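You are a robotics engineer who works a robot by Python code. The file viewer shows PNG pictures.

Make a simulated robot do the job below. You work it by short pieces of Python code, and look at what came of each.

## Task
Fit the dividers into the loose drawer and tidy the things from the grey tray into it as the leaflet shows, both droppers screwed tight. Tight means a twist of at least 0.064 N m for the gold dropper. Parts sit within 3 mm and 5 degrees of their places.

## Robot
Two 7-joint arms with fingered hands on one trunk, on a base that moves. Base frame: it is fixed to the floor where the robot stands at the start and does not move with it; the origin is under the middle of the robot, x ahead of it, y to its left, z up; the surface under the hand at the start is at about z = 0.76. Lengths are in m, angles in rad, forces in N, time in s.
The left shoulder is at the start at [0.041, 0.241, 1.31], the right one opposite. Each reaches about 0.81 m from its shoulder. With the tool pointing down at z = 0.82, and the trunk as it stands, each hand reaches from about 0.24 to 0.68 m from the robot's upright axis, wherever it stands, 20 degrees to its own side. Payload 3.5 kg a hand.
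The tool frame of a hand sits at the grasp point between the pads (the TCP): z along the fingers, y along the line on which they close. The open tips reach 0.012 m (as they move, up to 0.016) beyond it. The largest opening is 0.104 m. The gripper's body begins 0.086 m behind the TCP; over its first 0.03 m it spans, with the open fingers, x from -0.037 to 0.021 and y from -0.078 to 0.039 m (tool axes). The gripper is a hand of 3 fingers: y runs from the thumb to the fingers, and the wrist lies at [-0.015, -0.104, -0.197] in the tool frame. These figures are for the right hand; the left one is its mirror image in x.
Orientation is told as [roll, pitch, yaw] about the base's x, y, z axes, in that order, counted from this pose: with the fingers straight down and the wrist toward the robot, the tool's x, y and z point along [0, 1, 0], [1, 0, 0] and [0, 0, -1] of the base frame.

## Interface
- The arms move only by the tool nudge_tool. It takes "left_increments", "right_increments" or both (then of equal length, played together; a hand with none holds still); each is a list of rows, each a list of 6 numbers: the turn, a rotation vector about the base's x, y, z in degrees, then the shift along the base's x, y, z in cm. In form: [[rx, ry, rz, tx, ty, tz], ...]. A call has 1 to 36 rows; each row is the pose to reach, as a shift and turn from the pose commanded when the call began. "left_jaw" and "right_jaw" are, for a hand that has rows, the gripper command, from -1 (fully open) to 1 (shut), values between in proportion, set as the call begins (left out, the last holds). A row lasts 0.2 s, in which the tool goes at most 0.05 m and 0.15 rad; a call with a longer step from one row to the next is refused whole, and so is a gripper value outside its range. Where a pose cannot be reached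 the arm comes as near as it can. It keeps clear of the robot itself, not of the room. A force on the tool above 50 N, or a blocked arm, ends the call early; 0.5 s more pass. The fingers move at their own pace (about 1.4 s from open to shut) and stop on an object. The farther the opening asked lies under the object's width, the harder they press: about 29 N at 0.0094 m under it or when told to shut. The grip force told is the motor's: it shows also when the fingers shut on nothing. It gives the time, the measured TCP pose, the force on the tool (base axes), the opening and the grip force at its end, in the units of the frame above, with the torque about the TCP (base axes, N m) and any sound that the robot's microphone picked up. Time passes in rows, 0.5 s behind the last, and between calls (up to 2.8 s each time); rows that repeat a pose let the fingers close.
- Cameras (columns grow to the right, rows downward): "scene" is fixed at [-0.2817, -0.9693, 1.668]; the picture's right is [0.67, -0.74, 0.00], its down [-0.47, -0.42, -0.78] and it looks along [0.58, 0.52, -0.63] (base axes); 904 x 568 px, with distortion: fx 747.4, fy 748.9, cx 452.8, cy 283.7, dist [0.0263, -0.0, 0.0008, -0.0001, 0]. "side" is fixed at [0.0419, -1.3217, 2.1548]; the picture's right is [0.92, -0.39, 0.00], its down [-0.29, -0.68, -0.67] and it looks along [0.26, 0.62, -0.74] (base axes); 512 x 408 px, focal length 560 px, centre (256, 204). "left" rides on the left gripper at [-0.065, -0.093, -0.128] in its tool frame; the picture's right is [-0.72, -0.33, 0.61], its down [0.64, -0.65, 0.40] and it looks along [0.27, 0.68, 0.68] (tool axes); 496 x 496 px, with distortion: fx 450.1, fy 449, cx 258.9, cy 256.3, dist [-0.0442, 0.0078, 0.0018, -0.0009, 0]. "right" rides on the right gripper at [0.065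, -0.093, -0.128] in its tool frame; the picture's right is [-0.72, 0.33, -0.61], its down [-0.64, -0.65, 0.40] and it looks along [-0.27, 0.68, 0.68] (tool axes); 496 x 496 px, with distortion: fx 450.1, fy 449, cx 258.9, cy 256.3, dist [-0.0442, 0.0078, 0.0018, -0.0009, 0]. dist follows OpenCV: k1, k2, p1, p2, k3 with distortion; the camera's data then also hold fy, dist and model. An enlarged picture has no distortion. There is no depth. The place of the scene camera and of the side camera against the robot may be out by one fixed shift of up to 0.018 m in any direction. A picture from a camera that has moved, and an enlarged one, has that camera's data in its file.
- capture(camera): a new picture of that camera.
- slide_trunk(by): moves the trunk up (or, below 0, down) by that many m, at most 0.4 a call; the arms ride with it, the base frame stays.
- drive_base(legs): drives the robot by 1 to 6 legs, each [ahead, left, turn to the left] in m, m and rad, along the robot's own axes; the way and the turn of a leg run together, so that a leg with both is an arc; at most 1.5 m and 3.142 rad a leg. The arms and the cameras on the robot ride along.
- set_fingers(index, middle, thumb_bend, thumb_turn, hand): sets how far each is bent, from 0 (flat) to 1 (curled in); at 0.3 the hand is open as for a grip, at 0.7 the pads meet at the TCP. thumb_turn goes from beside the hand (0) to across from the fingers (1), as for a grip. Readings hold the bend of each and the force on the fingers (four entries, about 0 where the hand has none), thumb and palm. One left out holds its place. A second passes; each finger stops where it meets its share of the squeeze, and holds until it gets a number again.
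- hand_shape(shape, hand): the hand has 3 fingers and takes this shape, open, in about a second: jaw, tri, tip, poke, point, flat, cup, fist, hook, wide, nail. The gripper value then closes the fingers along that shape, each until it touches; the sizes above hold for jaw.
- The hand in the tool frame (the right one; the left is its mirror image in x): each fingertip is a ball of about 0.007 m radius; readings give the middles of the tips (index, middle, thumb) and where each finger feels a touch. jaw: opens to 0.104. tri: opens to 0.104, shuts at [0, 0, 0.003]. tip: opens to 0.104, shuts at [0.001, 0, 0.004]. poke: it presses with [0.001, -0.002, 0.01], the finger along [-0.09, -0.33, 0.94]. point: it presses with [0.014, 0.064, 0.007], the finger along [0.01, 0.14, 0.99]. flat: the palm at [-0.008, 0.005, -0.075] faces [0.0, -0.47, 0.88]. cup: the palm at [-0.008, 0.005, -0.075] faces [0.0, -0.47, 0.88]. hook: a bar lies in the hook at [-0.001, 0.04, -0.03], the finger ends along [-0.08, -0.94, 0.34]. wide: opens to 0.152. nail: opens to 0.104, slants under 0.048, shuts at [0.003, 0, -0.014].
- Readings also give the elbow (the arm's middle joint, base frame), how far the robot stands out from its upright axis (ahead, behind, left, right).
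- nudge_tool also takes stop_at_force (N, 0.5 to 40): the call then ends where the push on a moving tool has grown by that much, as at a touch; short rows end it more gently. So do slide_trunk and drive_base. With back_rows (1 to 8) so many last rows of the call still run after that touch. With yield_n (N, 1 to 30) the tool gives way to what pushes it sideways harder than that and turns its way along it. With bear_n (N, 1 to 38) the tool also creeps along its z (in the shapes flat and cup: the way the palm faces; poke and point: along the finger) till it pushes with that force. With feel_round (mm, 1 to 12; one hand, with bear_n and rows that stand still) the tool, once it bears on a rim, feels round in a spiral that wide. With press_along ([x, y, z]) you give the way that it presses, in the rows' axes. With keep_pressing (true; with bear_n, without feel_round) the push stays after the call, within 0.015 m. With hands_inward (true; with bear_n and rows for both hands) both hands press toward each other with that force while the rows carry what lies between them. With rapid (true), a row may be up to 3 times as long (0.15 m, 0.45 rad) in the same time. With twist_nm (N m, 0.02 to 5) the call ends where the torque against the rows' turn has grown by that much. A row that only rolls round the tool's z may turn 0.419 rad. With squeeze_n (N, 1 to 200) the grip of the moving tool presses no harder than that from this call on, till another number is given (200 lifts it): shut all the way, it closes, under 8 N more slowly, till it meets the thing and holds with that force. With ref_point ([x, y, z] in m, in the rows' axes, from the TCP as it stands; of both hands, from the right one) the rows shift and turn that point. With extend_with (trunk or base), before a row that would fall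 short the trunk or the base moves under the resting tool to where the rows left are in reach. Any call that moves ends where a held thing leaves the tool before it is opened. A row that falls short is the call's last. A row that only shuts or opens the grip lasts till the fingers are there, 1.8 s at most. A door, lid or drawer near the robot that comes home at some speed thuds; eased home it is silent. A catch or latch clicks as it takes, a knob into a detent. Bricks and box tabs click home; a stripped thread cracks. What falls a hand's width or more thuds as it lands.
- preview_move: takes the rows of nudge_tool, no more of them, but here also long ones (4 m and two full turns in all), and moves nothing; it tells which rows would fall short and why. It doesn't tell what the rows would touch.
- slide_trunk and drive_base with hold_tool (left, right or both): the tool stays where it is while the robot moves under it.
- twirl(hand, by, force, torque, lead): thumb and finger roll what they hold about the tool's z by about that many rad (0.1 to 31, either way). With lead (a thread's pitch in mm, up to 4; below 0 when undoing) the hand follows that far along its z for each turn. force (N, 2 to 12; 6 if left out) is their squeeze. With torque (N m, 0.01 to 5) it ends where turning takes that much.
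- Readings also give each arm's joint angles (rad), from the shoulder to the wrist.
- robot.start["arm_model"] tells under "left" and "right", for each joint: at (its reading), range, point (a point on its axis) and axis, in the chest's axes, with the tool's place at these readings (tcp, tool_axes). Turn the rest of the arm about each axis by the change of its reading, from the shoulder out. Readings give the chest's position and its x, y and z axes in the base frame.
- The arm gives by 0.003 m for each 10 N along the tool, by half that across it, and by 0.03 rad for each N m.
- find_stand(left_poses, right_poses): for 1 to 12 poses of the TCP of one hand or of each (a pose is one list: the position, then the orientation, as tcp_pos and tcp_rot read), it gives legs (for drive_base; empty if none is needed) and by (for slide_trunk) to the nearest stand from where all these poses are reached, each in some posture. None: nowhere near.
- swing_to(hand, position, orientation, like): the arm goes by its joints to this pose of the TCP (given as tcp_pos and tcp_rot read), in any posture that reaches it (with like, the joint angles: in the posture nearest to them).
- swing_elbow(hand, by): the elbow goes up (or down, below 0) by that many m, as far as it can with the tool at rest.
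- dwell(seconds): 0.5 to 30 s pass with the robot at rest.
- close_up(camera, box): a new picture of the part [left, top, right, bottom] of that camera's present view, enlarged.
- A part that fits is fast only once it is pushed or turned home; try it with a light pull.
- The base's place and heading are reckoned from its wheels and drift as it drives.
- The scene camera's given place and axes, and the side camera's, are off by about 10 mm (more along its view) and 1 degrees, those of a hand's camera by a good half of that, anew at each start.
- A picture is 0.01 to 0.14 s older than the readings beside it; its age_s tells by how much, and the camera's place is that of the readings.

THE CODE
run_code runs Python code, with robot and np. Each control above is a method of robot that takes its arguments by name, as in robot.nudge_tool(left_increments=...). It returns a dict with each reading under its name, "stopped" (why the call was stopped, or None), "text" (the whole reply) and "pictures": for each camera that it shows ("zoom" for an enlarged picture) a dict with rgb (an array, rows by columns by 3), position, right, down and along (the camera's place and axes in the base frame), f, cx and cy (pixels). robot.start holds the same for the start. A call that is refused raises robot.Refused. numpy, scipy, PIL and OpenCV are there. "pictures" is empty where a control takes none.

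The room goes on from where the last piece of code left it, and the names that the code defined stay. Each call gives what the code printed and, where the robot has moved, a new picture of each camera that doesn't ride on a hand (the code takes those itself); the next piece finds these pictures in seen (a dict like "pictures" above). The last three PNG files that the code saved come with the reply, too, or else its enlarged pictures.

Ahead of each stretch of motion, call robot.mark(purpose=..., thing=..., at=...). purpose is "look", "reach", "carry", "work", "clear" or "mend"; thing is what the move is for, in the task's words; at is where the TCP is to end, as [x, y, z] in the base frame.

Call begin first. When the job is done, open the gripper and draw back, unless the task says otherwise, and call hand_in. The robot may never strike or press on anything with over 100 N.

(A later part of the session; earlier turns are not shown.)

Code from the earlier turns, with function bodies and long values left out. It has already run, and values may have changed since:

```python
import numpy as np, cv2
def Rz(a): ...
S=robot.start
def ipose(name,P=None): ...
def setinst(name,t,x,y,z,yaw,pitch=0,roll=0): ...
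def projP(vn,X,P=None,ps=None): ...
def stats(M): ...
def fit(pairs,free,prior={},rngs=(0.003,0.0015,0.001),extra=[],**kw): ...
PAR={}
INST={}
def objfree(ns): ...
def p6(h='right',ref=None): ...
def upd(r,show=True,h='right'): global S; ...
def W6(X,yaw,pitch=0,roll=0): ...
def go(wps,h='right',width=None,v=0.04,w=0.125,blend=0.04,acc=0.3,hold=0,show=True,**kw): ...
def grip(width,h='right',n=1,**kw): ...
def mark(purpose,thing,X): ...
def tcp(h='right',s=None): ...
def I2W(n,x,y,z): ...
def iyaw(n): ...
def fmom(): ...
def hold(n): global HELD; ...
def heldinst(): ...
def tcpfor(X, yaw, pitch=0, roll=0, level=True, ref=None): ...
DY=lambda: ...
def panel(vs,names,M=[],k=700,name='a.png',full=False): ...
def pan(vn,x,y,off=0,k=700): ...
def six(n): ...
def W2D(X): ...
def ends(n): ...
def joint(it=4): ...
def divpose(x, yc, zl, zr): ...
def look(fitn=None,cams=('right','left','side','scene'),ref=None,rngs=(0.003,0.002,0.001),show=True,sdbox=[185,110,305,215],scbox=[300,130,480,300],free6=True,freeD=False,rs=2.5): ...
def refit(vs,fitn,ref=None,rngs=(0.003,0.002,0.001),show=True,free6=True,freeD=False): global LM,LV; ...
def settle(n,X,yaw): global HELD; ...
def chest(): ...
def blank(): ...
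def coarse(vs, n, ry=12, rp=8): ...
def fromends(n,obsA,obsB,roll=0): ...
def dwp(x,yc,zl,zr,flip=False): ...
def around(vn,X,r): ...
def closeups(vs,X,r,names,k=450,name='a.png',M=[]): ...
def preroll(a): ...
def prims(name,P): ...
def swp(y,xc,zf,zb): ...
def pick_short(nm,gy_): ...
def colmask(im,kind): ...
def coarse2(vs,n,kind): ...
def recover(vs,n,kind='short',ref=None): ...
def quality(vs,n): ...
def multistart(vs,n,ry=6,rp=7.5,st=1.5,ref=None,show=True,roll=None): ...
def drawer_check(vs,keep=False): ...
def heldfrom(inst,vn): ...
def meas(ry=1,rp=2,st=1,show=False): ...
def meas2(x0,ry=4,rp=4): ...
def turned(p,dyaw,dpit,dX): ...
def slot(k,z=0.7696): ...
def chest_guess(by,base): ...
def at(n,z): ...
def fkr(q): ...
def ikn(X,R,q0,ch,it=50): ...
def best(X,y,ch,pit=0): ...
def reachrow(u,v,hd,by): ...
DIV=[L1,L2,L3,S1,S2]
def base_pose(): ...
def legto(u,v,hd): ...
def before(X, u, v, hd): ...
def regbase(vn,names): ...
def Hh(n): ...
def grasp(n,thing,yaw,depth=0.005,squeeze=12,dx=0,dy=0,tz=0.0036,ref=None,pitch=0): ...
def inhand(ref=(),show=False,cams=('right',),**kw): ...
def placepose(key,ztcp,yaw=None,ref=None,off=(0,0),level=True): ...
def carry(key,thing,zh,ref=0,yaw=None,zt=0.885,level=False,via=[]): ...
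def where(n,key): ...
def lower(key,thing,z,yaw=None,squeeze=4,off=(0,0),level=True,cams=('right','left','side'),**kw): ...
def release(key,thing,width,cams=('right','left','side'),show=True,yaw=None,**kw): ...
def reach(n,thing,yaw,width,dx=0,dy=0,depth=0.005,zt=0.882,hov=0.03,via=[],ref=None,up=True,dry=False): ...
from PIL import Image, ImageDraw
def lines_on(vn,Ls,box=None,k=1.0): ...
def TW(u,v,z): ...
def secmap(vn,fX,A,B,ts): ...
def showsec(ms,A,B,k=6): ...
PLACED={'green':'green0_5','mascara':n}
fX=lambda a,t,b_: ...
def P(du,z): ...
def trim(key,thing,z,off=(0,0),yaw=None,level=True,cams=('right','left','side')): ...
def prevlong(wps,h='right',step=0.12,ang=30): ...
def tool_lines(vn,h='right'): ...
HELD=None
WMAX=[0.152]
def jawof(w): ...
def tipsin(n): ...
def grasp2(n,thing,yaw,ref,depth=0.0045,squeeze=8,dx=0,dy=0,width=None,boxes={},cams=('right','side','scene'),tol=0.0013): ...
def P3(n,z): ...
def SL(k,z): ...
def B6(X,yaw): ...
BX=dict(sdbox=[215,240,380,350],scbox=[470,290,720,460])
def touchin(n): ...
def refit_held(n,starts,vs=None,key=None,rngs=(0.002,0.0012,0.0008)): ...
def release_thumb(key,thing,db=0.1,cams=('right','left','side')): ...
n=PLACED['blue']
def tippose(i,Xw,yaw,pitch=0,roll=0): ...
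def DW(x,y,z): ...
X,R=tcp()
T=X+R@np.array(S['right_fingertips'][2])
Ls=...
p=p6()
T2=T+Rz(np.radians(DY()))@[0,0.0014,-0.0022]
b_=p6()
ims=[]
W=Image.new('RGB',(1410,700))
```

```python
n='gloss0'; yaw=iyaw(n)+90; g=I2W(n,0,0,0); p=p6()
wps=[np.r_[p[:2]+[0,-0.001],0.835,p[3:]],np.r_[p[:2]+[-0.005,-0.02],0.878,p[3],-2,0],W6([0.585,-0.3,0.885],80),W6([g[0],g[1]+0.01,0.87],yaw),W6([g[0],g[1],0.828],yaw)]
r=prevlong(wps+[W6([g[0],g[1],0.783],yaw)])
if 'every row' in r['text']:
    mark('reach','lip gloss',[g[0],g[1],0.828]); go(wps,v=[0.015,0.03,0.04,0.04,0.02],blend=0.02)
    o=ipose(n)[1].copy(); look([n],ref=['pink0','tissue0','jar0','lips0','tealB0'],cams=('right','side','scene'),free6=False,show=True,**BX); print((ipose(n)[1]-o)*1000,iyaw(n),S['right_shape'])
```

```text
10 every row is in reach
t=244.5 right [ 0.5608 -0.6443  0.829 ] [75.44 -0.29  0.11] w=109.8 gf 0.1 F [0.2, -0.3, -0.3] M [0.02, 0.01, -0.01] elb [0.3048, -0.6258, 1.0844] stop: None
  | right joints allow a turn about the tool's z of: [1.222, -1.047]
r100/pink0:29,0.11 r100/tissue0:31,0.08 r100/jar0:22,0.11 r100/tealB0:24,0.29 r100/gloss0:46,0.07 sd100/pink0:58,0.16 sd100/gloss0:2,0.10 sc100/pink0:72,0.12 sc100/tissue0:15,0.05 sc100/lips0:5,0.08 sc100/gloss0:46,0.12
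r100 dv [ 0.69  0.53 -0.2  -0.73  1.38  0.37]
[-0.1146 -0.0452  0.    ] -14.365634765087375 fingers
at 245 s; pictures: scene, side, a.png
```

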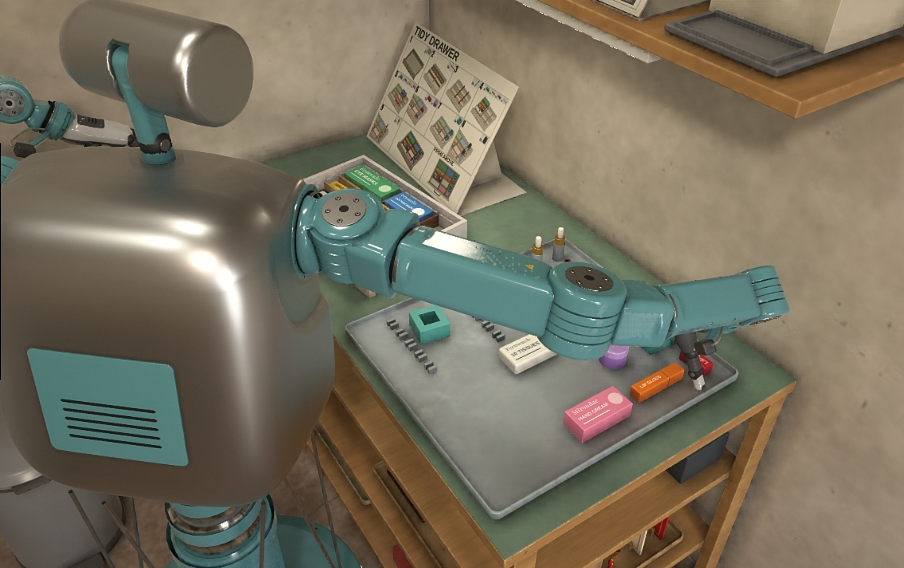

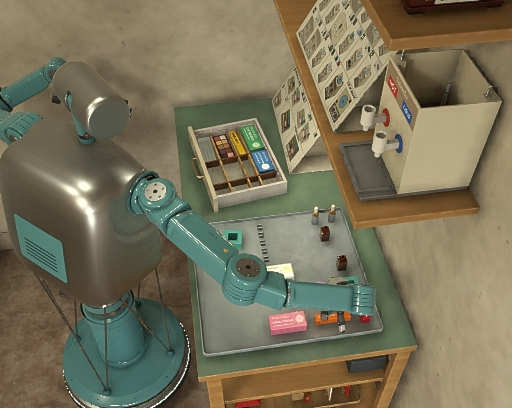

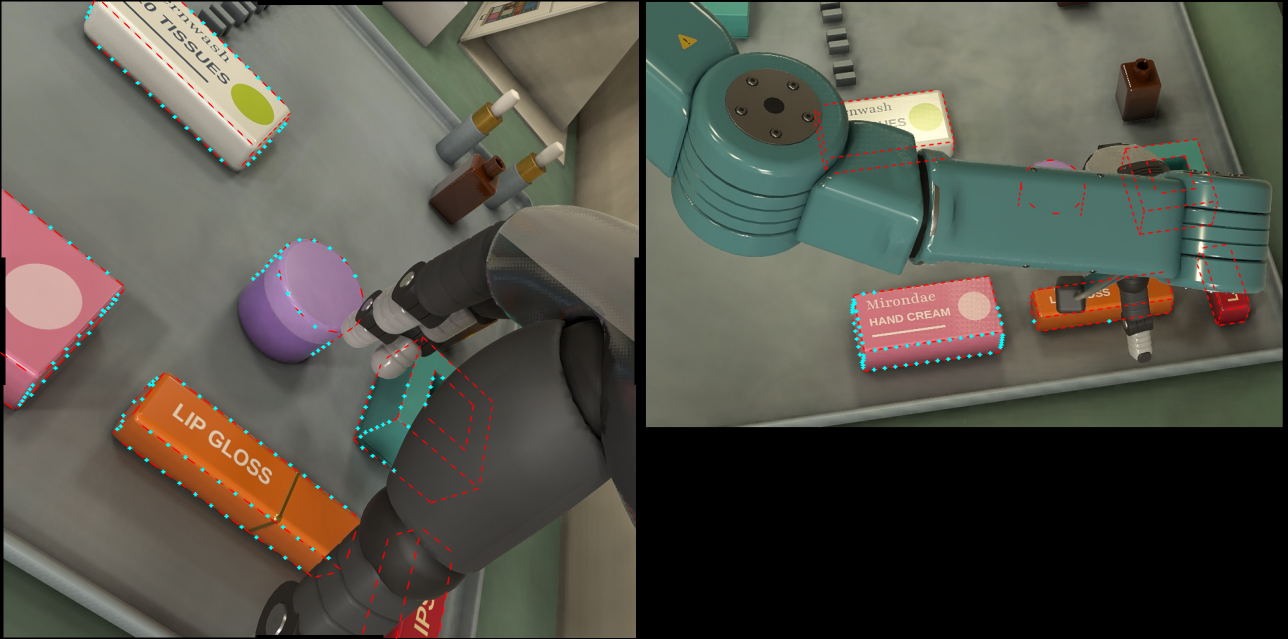

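```python
n='gloss0'
M,sd=fit([(v,n) for v in ['r100','sc100','sd92','sc92']],objfree([n])+['gloss.L','gloss.W','gloss.H'],{},rngs=(0.002,0.001)); print(stats(M),[round(PAR['gloss.'+k]*1000,1) for k in 'LWH'])
yaw=iyaw(n)+90; g=I2W(n,0,0,Hh(n)-0.005+0.0034); mark('reach','lip gloss',g)
go([W6(g+[0,0,0.032],yaw),W6(g+[0,0,0.014],yaw),W6(g,yaw)],right_jaw=0.36,v=[0.006,0.009,0.005],blend=0.004,stop_at_force=3); fmom(); print(S['right_shape'])
WMAX[0]=0.152 if S['right_shape']=='wide' else 0.104
look([n],ref=['pink0','tissue0','jar0','lips0','tealB0'],cams=('right','side','scene'),free6=False,show=False,**BX); blank(); print(np.round(tipsin(n),1))
```

```text
r100/gloss0:46,0.08 sc100/gloss0:47,0.08 sd92/gloss0:48,0.09 sc92/gloss0:47,0.10 [np.float64(99.6), np.float64(23.9), np.float64(19.9)]
t=246.8 right [ 0.5615 -0.6431  0.7851] [75.5   0.46 -0.06] w=47.9 gf 0.1 F [0.1, -0.4, 0.7] M [0.02, -0.02, 0.01] elb [0.3203, -0.6172, 1.077] stop: None
  | right joints allow a turn about the tool's z of: [1.222, -0.175]
fingers [0.0, 0.0, 0.1, 0.0, 0.0, 0.0] touch None tips [[0.0056, 0.0309, 0.0038], [-0.0113, 0.0306, 0.0049], [-0.0007, -0.0323, 0.0028]] moment None
wide
r101/pink0:34,0.08 r101/tissue0:17,0.19 r101/jar0:17,0.26 r101/lips0:2,0.07 r101/gloss0:34,0.24 sd101/pink0:56,0.17 sd101/tealB0:8,0.12 sc101/pink0:72,0.11 sc101/tissue0:17,0.05 sc101/gloss0:36,0.11
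r101 dv [ 1.73  3.19 -0.47 -0.56  1.71 -1.17]
[[ -4.2  31.9  13. ]
 [ 12.7  31.6  11.9]
 [  2.  -31.3  14.5]]
at 247 s; pictures: scene, side, a.png
```

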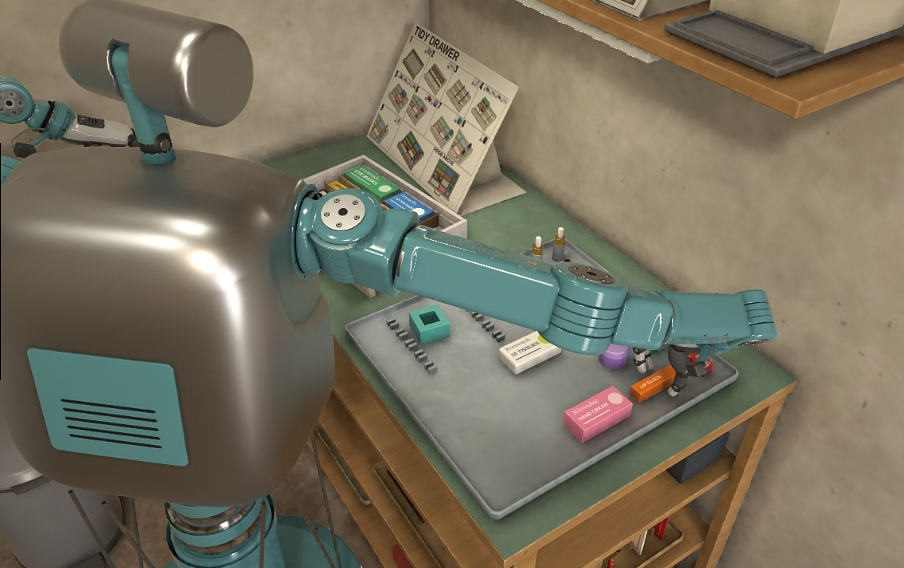

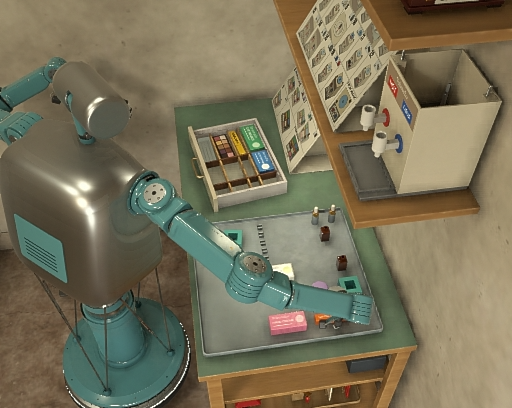

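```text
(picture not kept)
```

```python
grip(0.0,squeeze_n=7); fmom()
if S['right_grasp_force']<5: r=robot.dwell(seconds=0.5); upd(r); fmom()
look([n],ref=['pink0','tissue0','jar0','lips0','tealB0'],cams=('right','side','scene'),free6=False,show=False,**BX); hold(n); print(-HELD['R'].T@HELD['t'])
p=p6(); tg=placepose('gloss',0.84,ref=0,level=False); via=[W6([0.58,-0.3,0.88],35)]
r=prevlong([np.r_[p[:2],0.865,p[3:]]]+via+[np.r_[tg[:2],0.875,tg[3:]],tg,np.r_[tg[:2],0.81,tg[3:]]])
if 'every row' in r['text'] and S['right_grasp_force']>5:
    carry('gloss','lip gloss',0.84,via=via,zt=0.875); fmom()
    look(ref=['D']+DIV,cams=('right','left','side'),show=False); where(HELD['n'],'gloss'); print(-HELD['R'].T@HELD['t']); panel(LV[:2],[HELD['n']],[],full=True,k=760)
```

```text
t=248.6 right [ 0.5615 -0.6431  0.7852] [75.5   0.46 -0.06] w=18.7 gf 6.9 F [0.5, 1.0, 0.6] M [-0.02, 0.02, -0.02] elb [0.3203, -0.6172, 1.077] stop: None
  | left_mean force: [0.13, 0.06, 0.03] | right_mean force: [-0.04, -0.22, -0.01] | right_touch: [[0.0059, 0.0113, 0.0045], [-0.0114, 0.0114, 0.0036], [0.0005, -0.0121, 0.0035]] | right joints allow a turn about the tool's z of: [1.222, -0.175]
fingers [4.5, 1.3, 0.0, 0.0, 5.8, 0.0] touch [[0.0059, 0.0113, 0.0045], [-0.0114, 0.0114, 0.0036], [0.0005, -0.0121, 0.0035]] tips [[0.0063, 0.0168, 0.004], [-0.0109, 0.0172, 0.0046], [0.0, -0.017, 0.0034]] moment -0.00883
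r102/pink0:34,0.09 r102/tissue0:17,0.10 r102/jar0:18,0.28 r102/lips0:3,0.02 r102/gloss0:25,0.27 sd102/pink0:56,0.16 sd102/tealB0:8,0.12 sc102/pink0:72,0.12 sc102/tissue0:17,0.05 sc102/gloss0:23,0.14
r102 dv [ 1.52  3.72 -0.09 -0.59  1.47 -1.06]
[0.0011 0.0001 0.0172]
9 every row is in reach
t=253.8 right [ 0.5742 -0.0024  0.8417] [-5.63 -0.29  0.11] w=16.3 gf 7.2 F [0.2, -0.5, 0.2] M [0.05, -0.04, 0.01] elb [0.4878, -0.2809, 1.082] stop: None
  | right_touch: [[0.0057, 0.0109, 0.0038], [-0.0111, 0.0106, 0.0036], [0.0012, -0.0121, 0.0043]] | right joints allow a turn about the tool's z of: [1.396, -2.793]
fingers [5.4, 1.6, 0.0, 0.0, 7.0, 0.0] touch [[0.0057, 0.0109, 0.0038], [-0.0111, 0.0106, 0.0036], [0.0012, -0.0121, 0.0043]] tips [[0.0063, 0.0168, 0.004], [-0.0109, 0.0172, 0.0046], [0.0008, -0.0168, 0.0028]] moment -0.004620000000000001
r103/D:70,0.16 r103/L1_3:40,0.17 r103/L2_4:62,0.07 r103/S1_11:58,0.12 r103/S2_19:13,0.08 r103/gloss0_1:25,0.31 l103/D:297,0.27 l103/L1_3:65,0.23 l103/L2_4:78,0.17 l103/L3b_5:87,0.15 l103/S1_11:54,0.31 l103/S2_19:39,0.07 l103/gloss0_1:30,0.34 sd103/D:89,0.21 sd103/L3b_5:2,0.57
r103 dv [ 2.43 -1.91 -1.25  1.97  1.48 -0.28]
gloss0_1 off slot mm [ 0.7  1.5 54.9] yaw 2.9 pitch -0.8 roll -1.3
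[0.002  0.0022 0.0169]
at 254 s; pictures: scene, side, a.png
```

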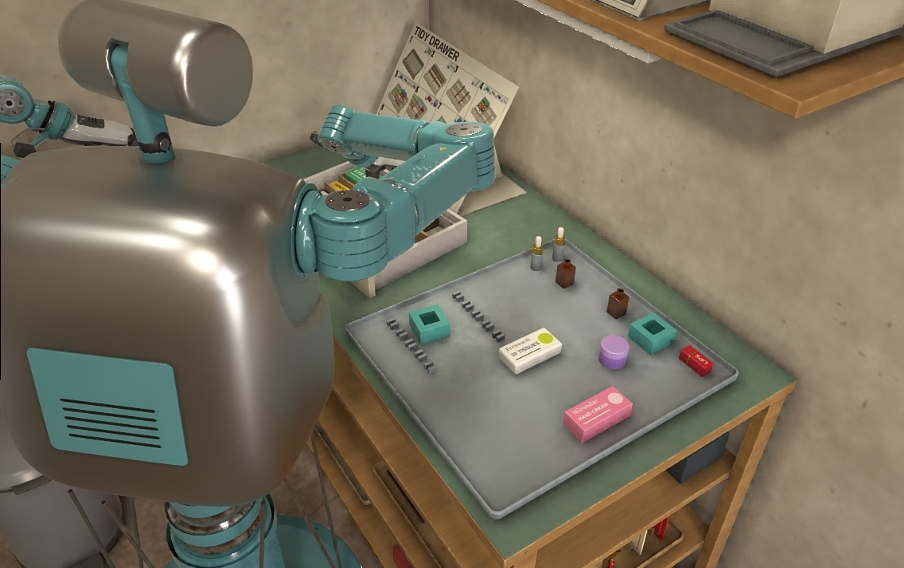

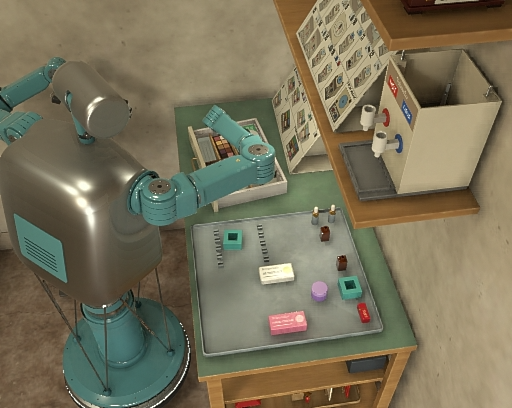

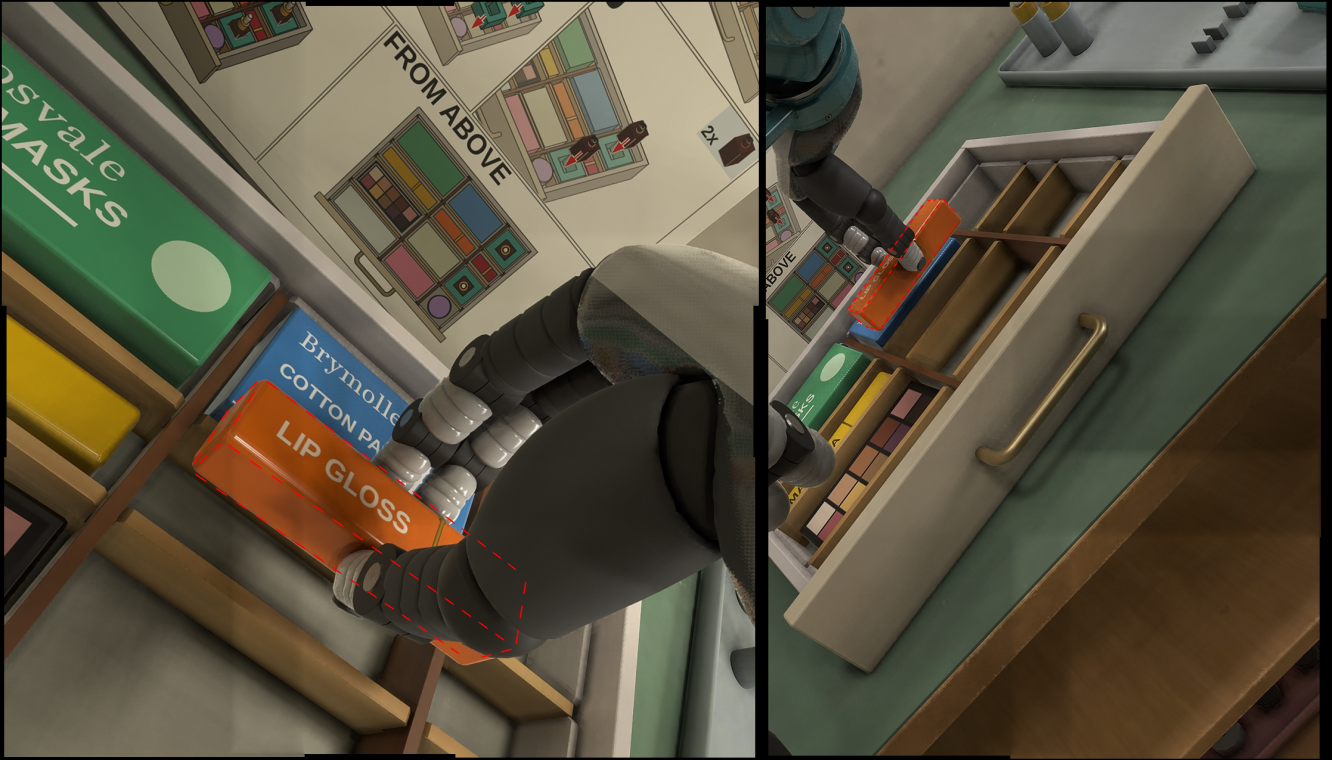

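```python
n=HELD['n']; PAR[n+':yaw']-=np.radians(1.5); PAR[n+':roll']=0; PAR[n+':pitch']=0
M=refit_held(n,[(0,0,0),(-1,0,0),(1,0,0),(0,0,-1.5)],key='gloss'); panel(LV[:2],[n],M,full=True,k=760)
```

```text
r103/gloss0_1:26,0.16 l103/gloss0_1:26,0.29  gloss0_1 off slot mm [-0.9  1.9 55.4] yaw -0.9 pitch -2.3 roll -1.4
r103/gloss0_1:26,0.18 l103/gloss0_1:23,0.20  gloss0_1 off slot mm [-0.7  1.9 55.2] yaw -1.1 pitch -2.2 roll -0.2
r103/gloss0_1:26,0.21 l103/gloss0_1:27,0.18  gloss0_1 off slot mm [-1.4  2.1 55.6] yaw -0.8 pitch -2.0 roll -3.2
r103/gloss0_1:25,0.17 l103/gloss0_1:24,0.18  gloss0_1 off slot mm [-0.9  1.9 55.2] yaw -1.6 pitch -2.3 roll -0.0
best gloss0_1 off slot mm [-1.4  2.1 55.6] yaw -0.8 pitch -2.0 roll -3.2
at 254 s; pictures: a.png
```

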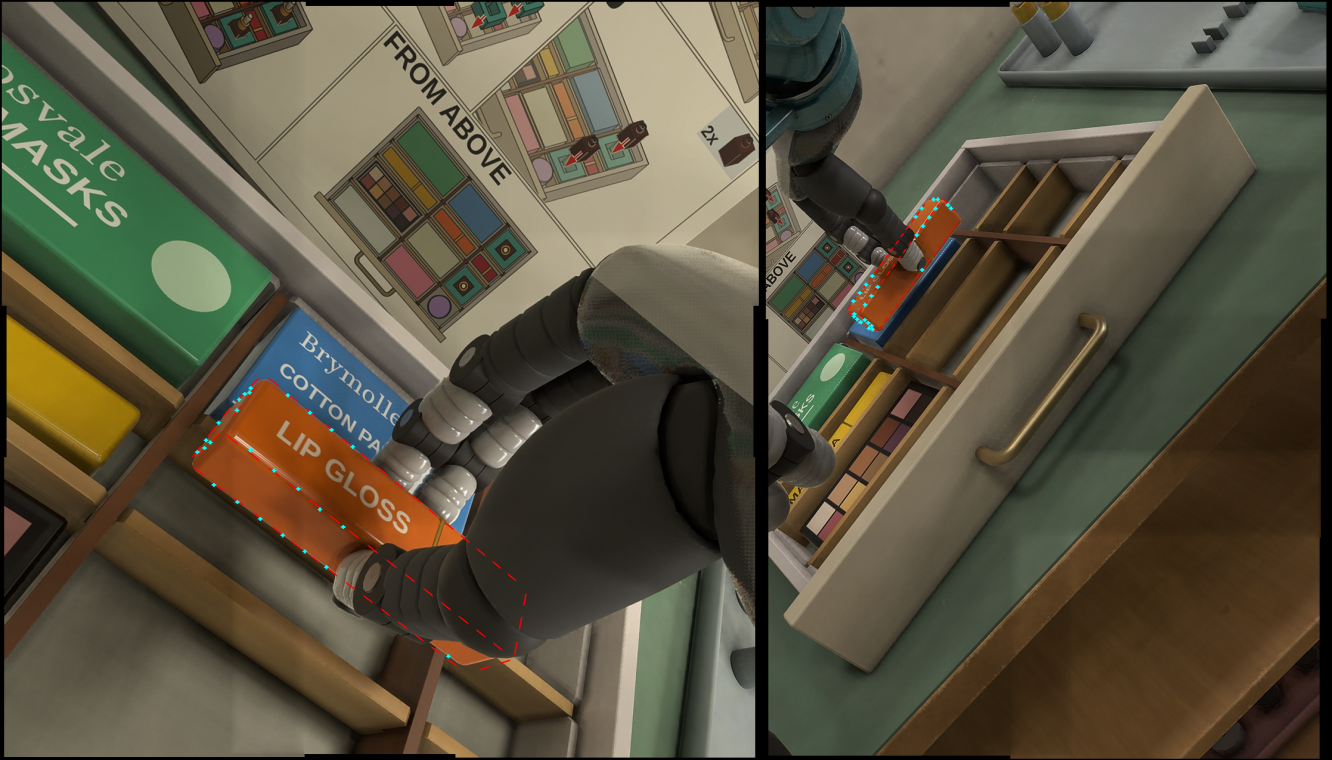

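```python
tg=p6(); tg[:3]+=Rz(np.radians(DY()))@[0.0004,-0.0022,0]; tg[2]=0.8128; tg[4]=0; tg[5]=1.2; tg[3]+=0.3; mid=tg.copy(); mid[2]=0.828; mark('carry','lip gloss',tg)
go([mid,tg],v=0.006,w=0.02,blend=0.003,stop_at_force=3,squeeze_n=5); fmom()
look(ref=['D']+DIV,cams=('right','left','side'),show=False); n=HELD['n']; where(n,'gloss')
M=refit_held(n,[(0,0,0),(-1,0,0),(1,0,0)],key='gloss'); panel(LV[:2],[n],M,full=True,k=760); print((W2D(p6()[:3])-W2D(slot('gloss')))*1000,p6())
```

```text
t=255.6 right [ 0.5751 -0.0056  0.8119] [-5.23  0.06  0.8 ] w=17.6 gf 5.4 F [-0.1, 0.1, -0.9] M [0.01, 0.01, -0.03] elb [0.4909, -0.281, 1.0742] stop: None
  | right_touch: [[0.0058, 0.0104, 0.0034], [-0.0111, 0.0115, 0.0039], [0.0008, -0.0126, 0.0031]] | right joints allow a turn about the tool's z of: [1.396, -1.396]
fingers [4.0, 1.3, 0.0, 0.0, 5.4, 0.0] touch [[0.0058, 0.0104, 0.0034], [-0.0111, 0.0115, 0.0039], [0.0008, -0.0126, 0.0031]] tips [[0.0063, 0.0168, 0.004], [-0.0116, 0.0156, 0.0041], [0.0013, -0.0173, 0.0025]] moment -0.004449999999999996
r104/D:53,0.22 r104/L1_3:27,0.11 r104/L2_4:63,0.07 r104/S1_11:42,0.14 r104/S2_19:7,0.15 r104/gloss0_2:25,0.13 l104/D:293,0.28 l104/L1_3:39,0.24 l104/L2_4:78,0.22 l104/L3b_5:87,0.16 l104/S1_11:54,0.31 l104/S2_19:39,0.06 l104/gloss0_2:36,0.21 sd104/D:101,0.20
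r104 dv [ 1.79 -1.27 -1.97  0.22  0.79 -0.59]
gloss0_2 off slot mm [ 0.2 -1.4 25.2] yaw -1.7 pitch -2.2 roll -3.1
r104/gloss0_2:20,0.14 l104/gloss0_2:37,0.28  gloss0_2 off slot mm [ 0.3 -1.4 24.7] yaw -2.9 pitch -3.5 roll -3.8
r104/gloss0_2:23,0.15 l104/gloss0_2:37,0.23  gloss0_2 off slot mm [ 0.5 -1.6 24.6] yaw -2.2 pitch -3.0 roll -4.0
r104/gloss0_2:25,0.17 l104/gloss0_2:38,0.27  gloss0_2 off slot mm [ 0.5 -1.5 24.6] yaw -2.0 pitch -2.9 roll -4.1
best gloss0_2 off slot mm [ 0.5 -1.6 24.6] yaw -2.2 pitch -3.0 roll -4.0
[ 2.8618 -4.1005 41.7097] [ 0.5753 -0.0048  0.8113 -5.3406 -0.0059  0.9109]
at 256 s; pictures: scene, side, a.png
```

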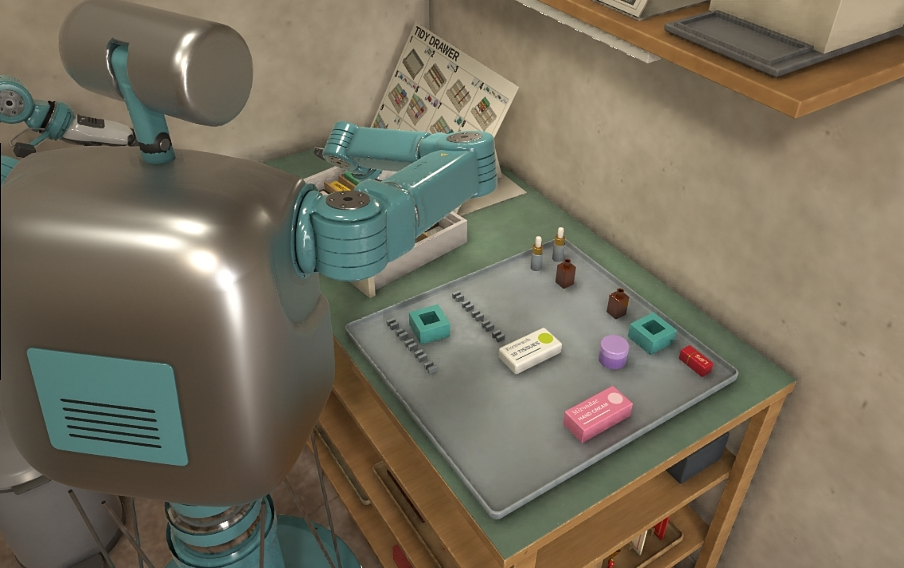

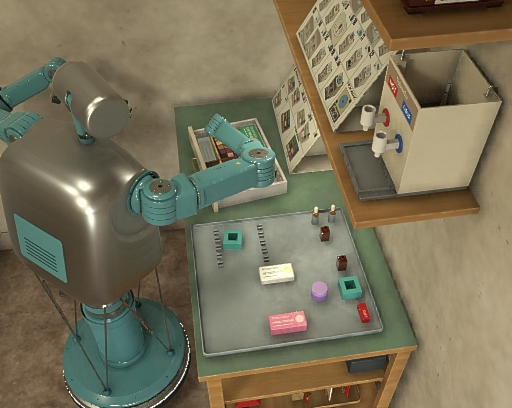

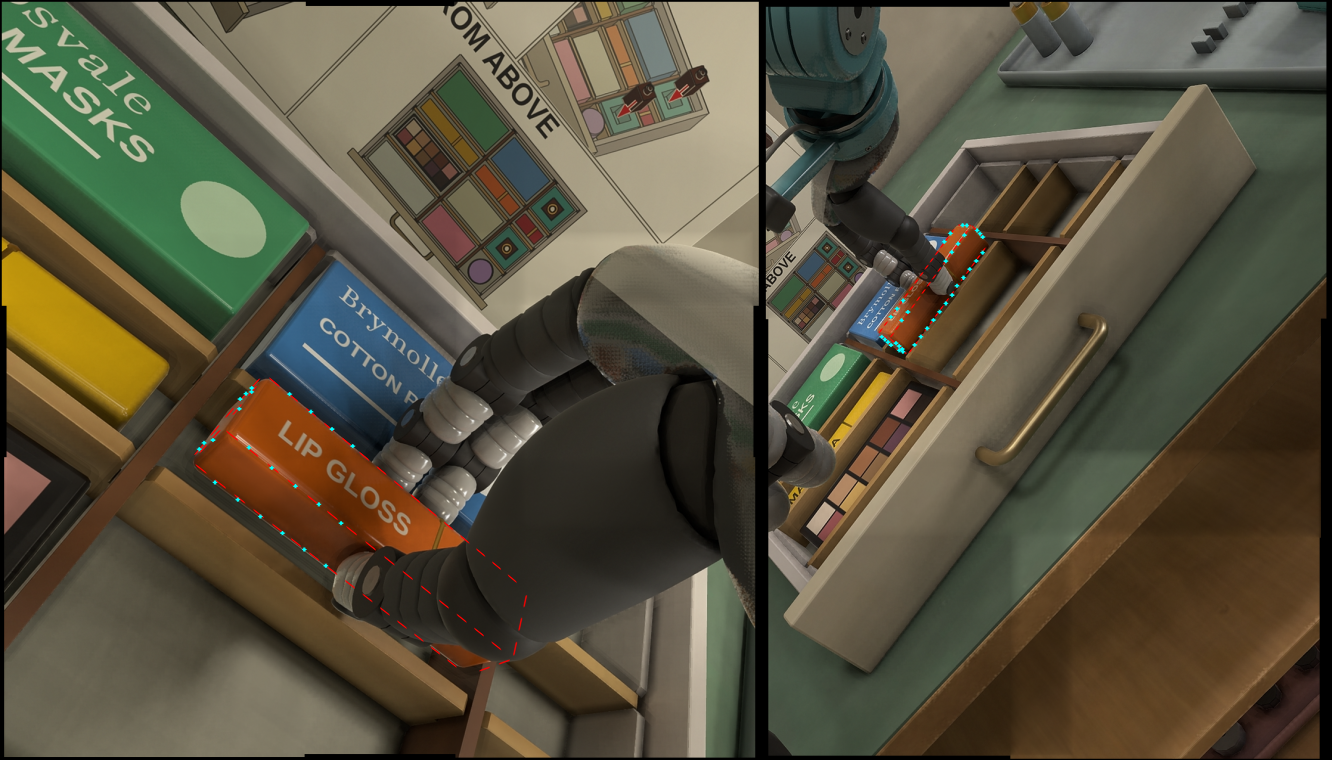

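```python
tg=p6(); tg[:3]+=Rz(np.radians(DY()))@[-0.0006,0.0013,0.002]; tg[3]+=0.7; tg[5]+=1.0; mark('carry','lip gloss',tg)
go([tg],v=0.003,w=0.02,stop_at_force=3)
look(ref=['D']+DIV,cams=('right','left','side'),show=False); d=where(HELD['n'],'gloss'); print((W2D(p6()[:3])-W2D(slot('gloss')))*1000)
def release2(key,thing,width,cams=('right','left','side')):
    n=release(key,thing,width,cams=cams,show=False); panel(LV[:2],[n],[],full=True,k=760); PLACED[key]=n; return n
if np.hypot(d[0],d[1])<1.5: release2('gloss','lip gloss',0.027)
```

```text
t=256.3 right [ 0.575  -0.0036  0.8142] [-4.71  0.11  1.55] w=17.6 gf 4.9 F [-0.2, 0.2, -0.2] M [0.01, -0.01, 0.02] elb [0.4889, -0.2864, 1.0691] stop: None
  | right_touch: [[0.0053, 0.011, 0.0042], [-0.0113, 0.0103, 0.0042], [0.001, -0.0127, 0.0032]] | right joints allow a turn about the tool's z of: [1.396, -1.396]
r105/D:62,0.20 r105/L1_3:28,0.11 r105/L2_4:66,0.08 r105/S1_11:42,0.11 r105/S2_19:8,0.07 r105/gloss0_3:21,0.19 l105/D:295,0.27 l105/L1_3:38,0.25 l105/L2_4:78,0.22 l105/L3b_5:88,0.15 l105/S1_11:55,0.29 l105/S2_19:41,0.06 l105/gloss0_3:38,0.36 sd105/D:101,0.21
r105 dv [ 1.57 -0.42 -1.16  0.6   0.74 -0.22]
gloss0_3 off slot mm [-1.   0.1 27.3] yaw -2.5 pitch -2.6 roll -3.9
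[ 2.9344 -2.1259 44.3783]
t=257.3 right [ 0.5753 -0.0036  0.8145] [-4.71  0.06  1.66] w=26.0 gf 0.0 F [-0.3, 0.4, 0.3] M [-0.01, 0.01, 0.04] elb [0.488, -0.2818, 1.0729] stop: None
  | left_mean force: [-0.19, -0.28, -0.3] | right_mean force: [0.07, 0.27, 0.12] | right joints allow a turn about the tool's z of: [1.396, -1.396]
fingers [0.1, 0.0, 0.1, 0.0, 0.1, 0.1] touch None tips [[0.0059, 0.0206, 0.0043], [-0.01, 0.021, 0.0045], [0.0004, -0.0221, 0.0036]] moment None
r106/D:61,0.20 r106/L1_3:47,0.12 r106/L2_4:60,0.07 r106/S1_11:42,0.12 r106/S2_19:7,0.07 r106/gloss0_3:20,0.08 l106/D:293,0.28 l106/L1_3:62,0.23 l106/L2_4:79,0.17 l106/L3b_5:88,0.16 l106/S1_11:55,0.30 l106/S2_19:49,0.07 l106/gloss0_3:5,0.22 sd106/D:101,0.21
r106 dv [ 1.94 -0.5  -1.46  0.51  0.78 -0.23]
gloss0_3 off slot mm [ 0.9 -0.4  0. ] yaw 3.8 pitch 0.0 roll 0.0
at 257 s; pictures: scene, side, a.png
```

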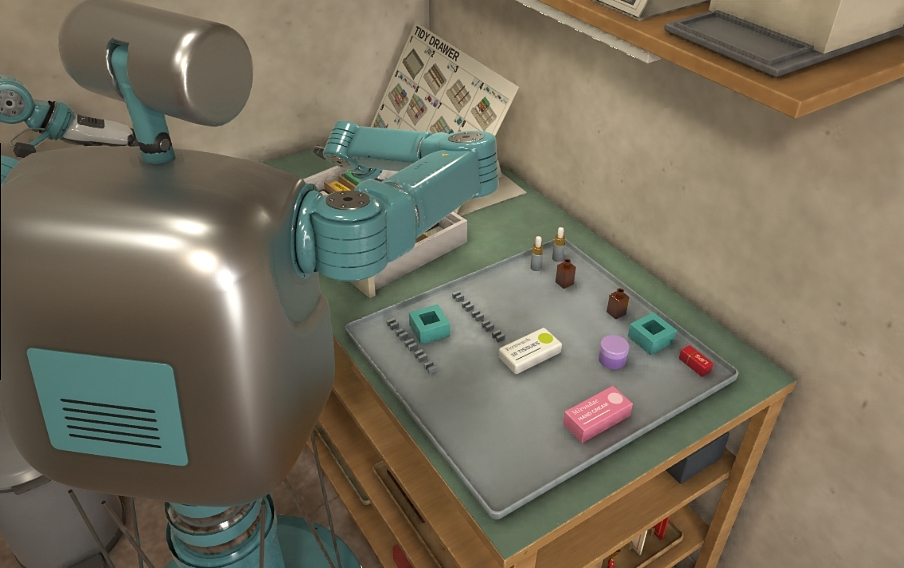

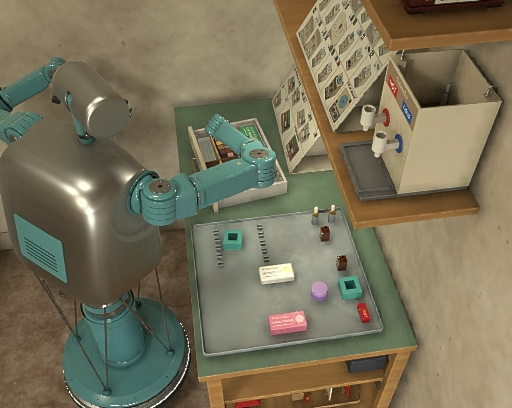

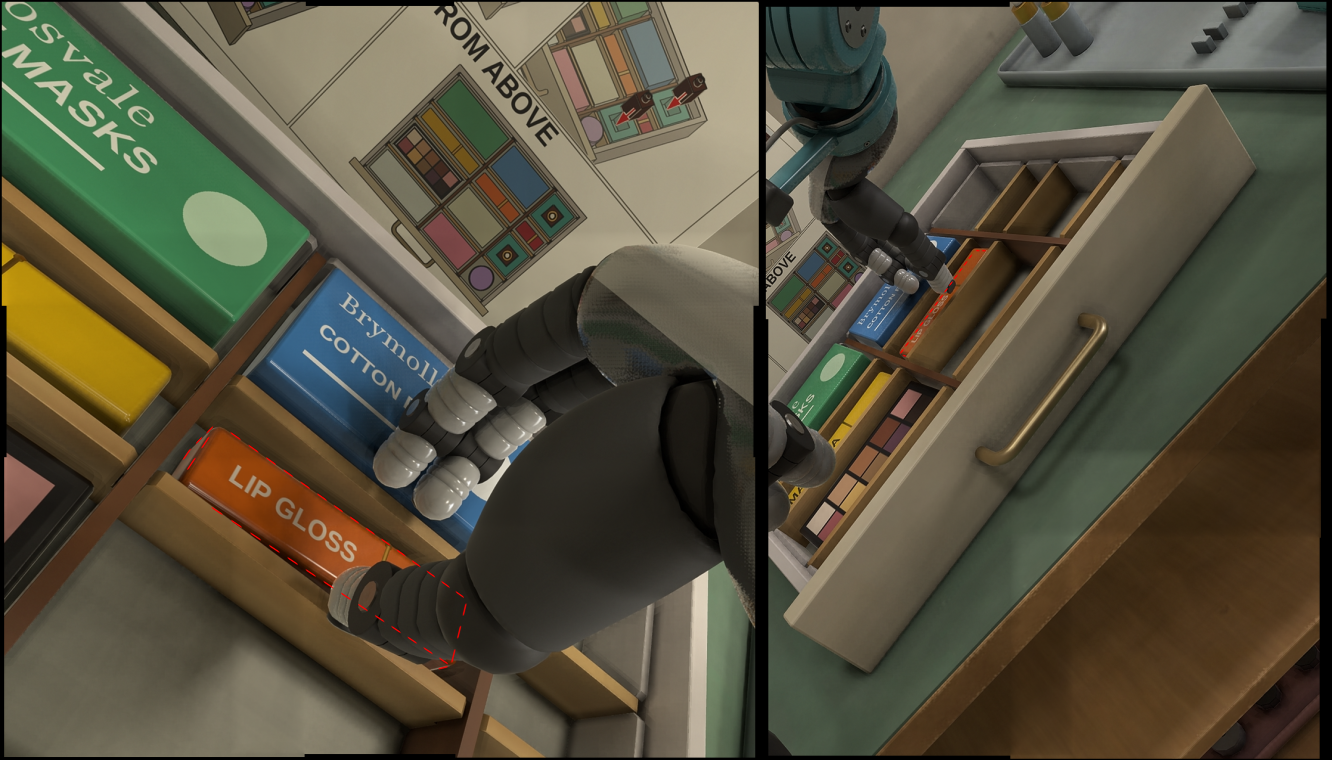

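```python
n=PLACED['gloss']; X0=ipose(n)[1].copy(); y0=iyaw(n)
for dx,dyw in [(0,0),(0.001,1.5),(0.002,2.5),(0.0005,-1)]:
    setinst(n,INST[n],*(X0+[dx,0,0]),np.radians(y0+dyw))
    M,sd=fit([(v,n) for v in LV],objfree([n]),{},rngs=(0.0015,0.001),step=0.004); print(stats(M),end=' '); where(n,'gloss')
ims=[]
for X in (I2W(n,-0.03,0,0.02),I2W(n,0.035,0,0.02)):
    closeups(LV[:2],X,0.03,[n],k=600,name='t.png',M=M); ims.append(Image.open('t.png').copy())
W=Image.new('RGB',(max(i.width for i in ims),sum(i.height for i in ims))); y=0
for i in ims: W.paste(i,(0,y)); y+=i.height
W.save('t.png')
```

```text
r106/gloss0_3:45,0.17 l106/gloss0_3:11,0.33 gloss0_3 off slot mm [ 0.9 -0.4  0. ] yaw 3.8 pitch 0.0 roll 0.0
r106/gloss0_3:44,0.19 l106/gloss0_3:8,0.24 gloss0_3 off slot mm [ 1.  -0.4  0. ] yaw 4.1 pitch 0.0 roll 0.0
r106/gloss0_3:42,0.30 l106/gloss0_3:9,0.35 gloss0_3 off slot mm [ 3.  -0.6  0. ] yaw 7.3 pitch 0.0 roll 0.0
r106/gloss0_3:46,0.17 l106/gloss0_3:10,0.26 gloss0_3 off slot mm [ 0.9 -0.4  0. ] yaw 3.8 pitch 0.0 roll 0.0
at 257 s; pictures: t.png
```

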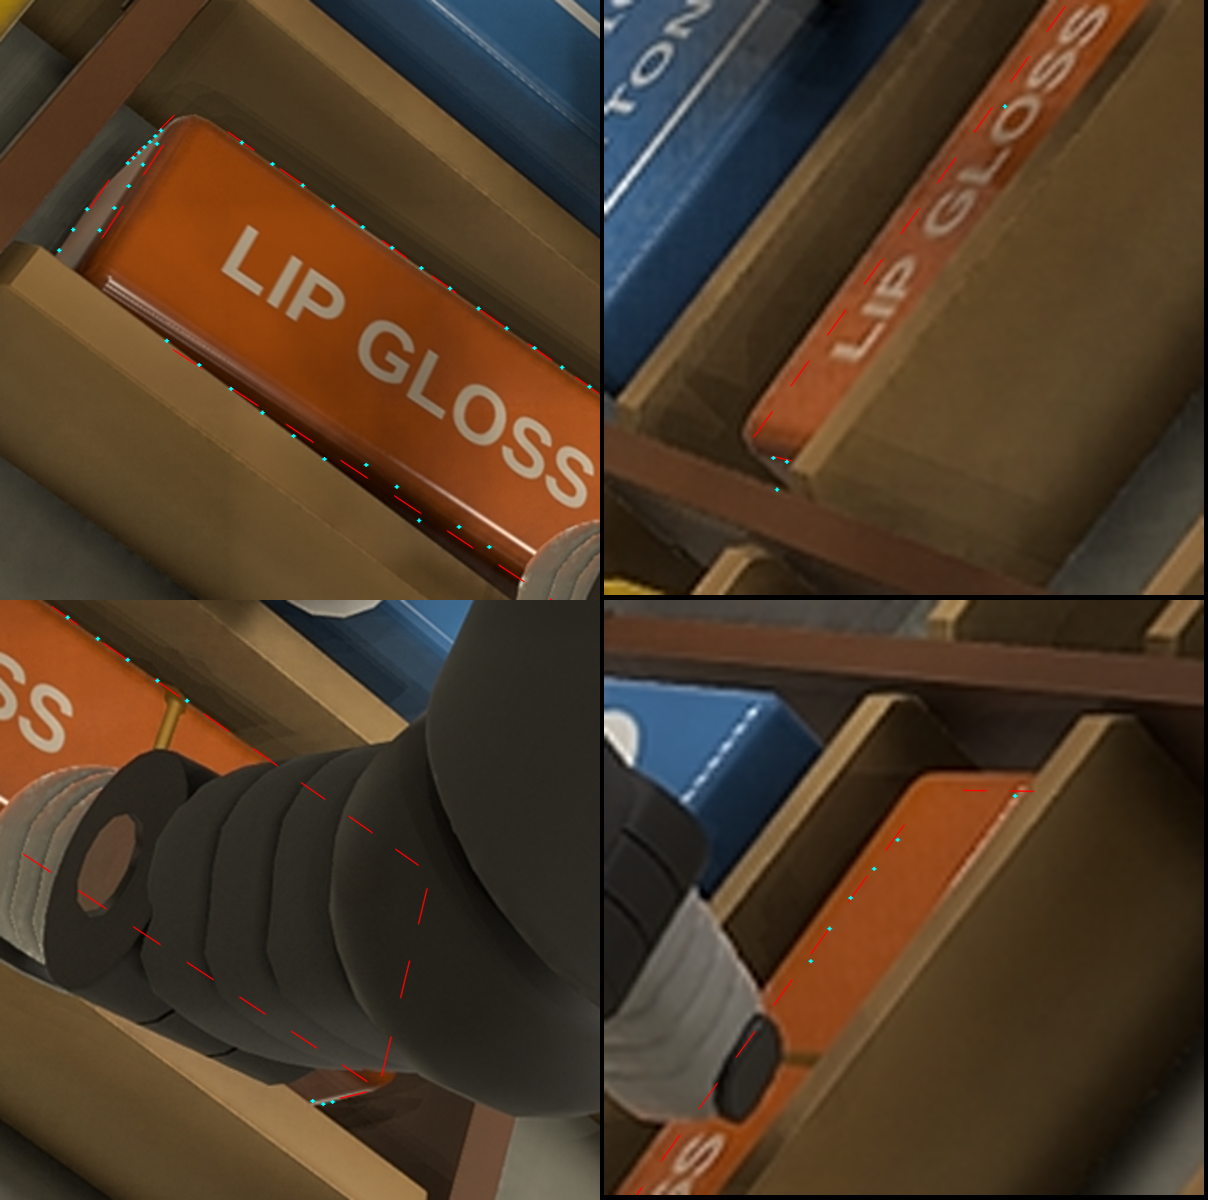

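```python
PAR['gloss.W']=0.0222; PAR['gloss.H']=0.022; PAR['gloss.L']=0.1
setinst(n,INST[n],*X0,np.radians(y0))
M,sd=fit([(v,n) for v in LV],objfree([n])+['gloss.W','gloss.H','gloss.L'],{'gloss.W':(0.0222,0.0004),'gloss.H':(0.022,0.0004),'gloss.L':(0.1,0.001)},rngs=(0.002,0.0015,0.001),step=0.004); print(stats(M),end=' '); where(n,'gloss'); print([round(PAR['gloss.'+k]*1000,1) for k in 'LWH'])
ims=[]
for X in (I2W(n,-0.03,0,0.02),I2W(n,0.035,0,0.02)):
    closeups(LV[:2],X,0.03,[n],k=500,name='t.png',M=M); ims.append(Image.open('t.png').copy())
W=Image.new('RGB',(max(i.width for i in ims),sum(i.height for i in ims))); y=0
for i in ims: W.paste(i,(0,y)); y+=i.height
W.save('t.png')
```

```text
r106/gloss0_3:46,0.05 l106/gloss0_3:29,0.08 gloss0_3 off slot mm [-0.1 -0.2  0. ] yaw 4.1 pitch 0.0 roll 0.0
[np.float64(99.6), np.float64(22.5), np.float64(22.7)]
at 257 s; pictures: t.png
```

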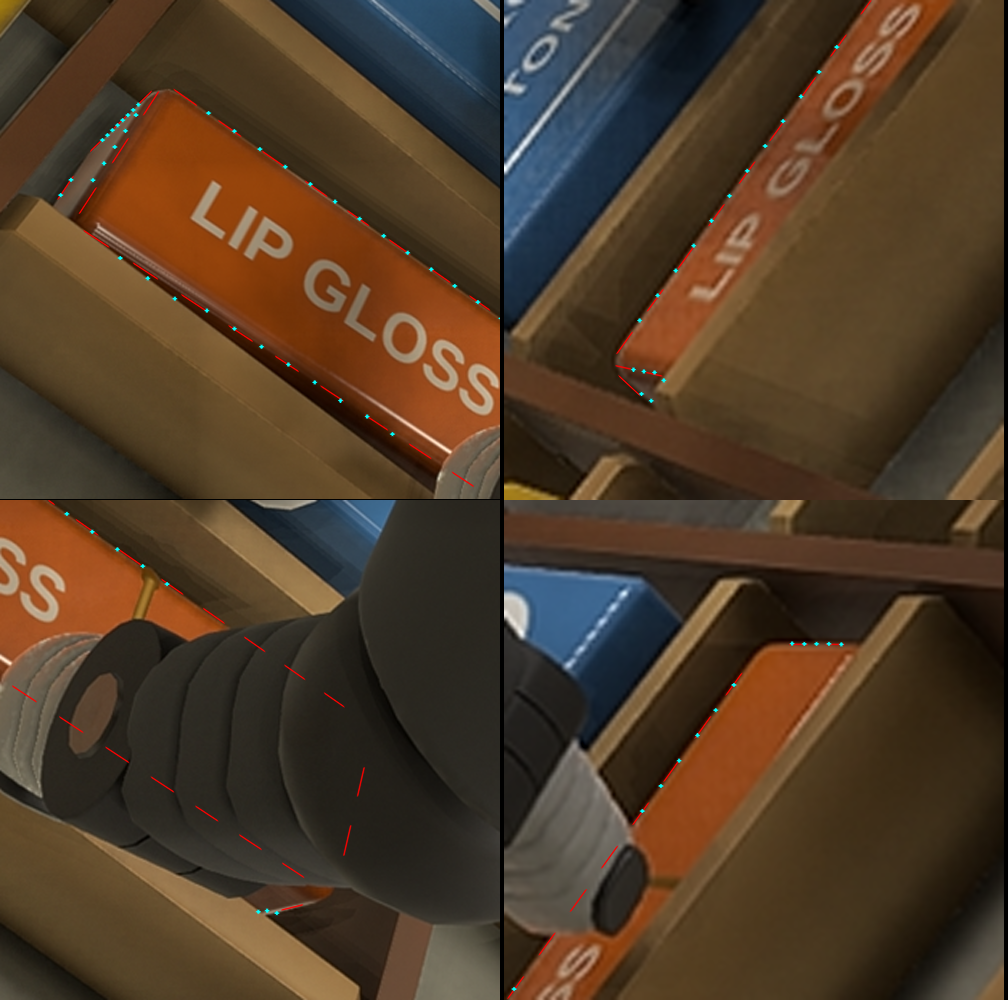

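```python
n='tissue0'; yaw=iyaw(n)+90; via=[W6([0.56,-0.22,0.88],35)]
r=reach(n,'tissues',yaw,None,depth=0.007,via=via,zt=0.86,hov=0.033,dry=True)
reach(n,'tissues',yaw,None,depth=0.007,via=via,zt=0.86,hov=0.033)
o=ipose(n)[1].copy(); look([n],ref=['pink0','jar0','lips0','tealB0','tealA1'],cams=('right','side','scene'),free6=False,show=True,sdbox=[215,210,380,350],scbox=[400,280,720,460]); print((ipose(n)[1]-o)*1000,iyaw(n))
```

```text
17 rows: every row is in reach | right fingertips at the last pose, as now bent (base frame): [[0.475, -0.421, 0.816], [0.492, -0.425, 0.816], [0.47, -0.464, 0.817]]
t=261.3 right [ 0.4775 -0.4466  0.8197] [75.79 -0.06  0.06] w=26.3 gf 0.1 F [-1.3, -0.6, 1.2] M [0.03, 0.04, -0.04] elb [0.2163, -0.6441, 1.0974] stop: None
  | right joints allow a turn about the tool's z of: [0.524, -2.793]
r107/tealA1:76,0.07 r107/tissue0:33,0.03 sd107/pink0:70,0.18 sd107/jar0:29,0.20 sd107/lips0:31,0.13 sd107/tealB0:75,0.10 sd107/tealA1:69,0.13 sc107/pink0:60,0.22 sc107/jar0:14,0.21 sc107/lips0:31,0.09 sc107/tealB0:76,0.12
r107 dv [ 0.69  1.03 -0.28 -0.25  1.16 -0.83]
[-0.0985  0.1569  0.    ] -14.353169758141762
at 261 s; pictures: scene, side, a.png
```

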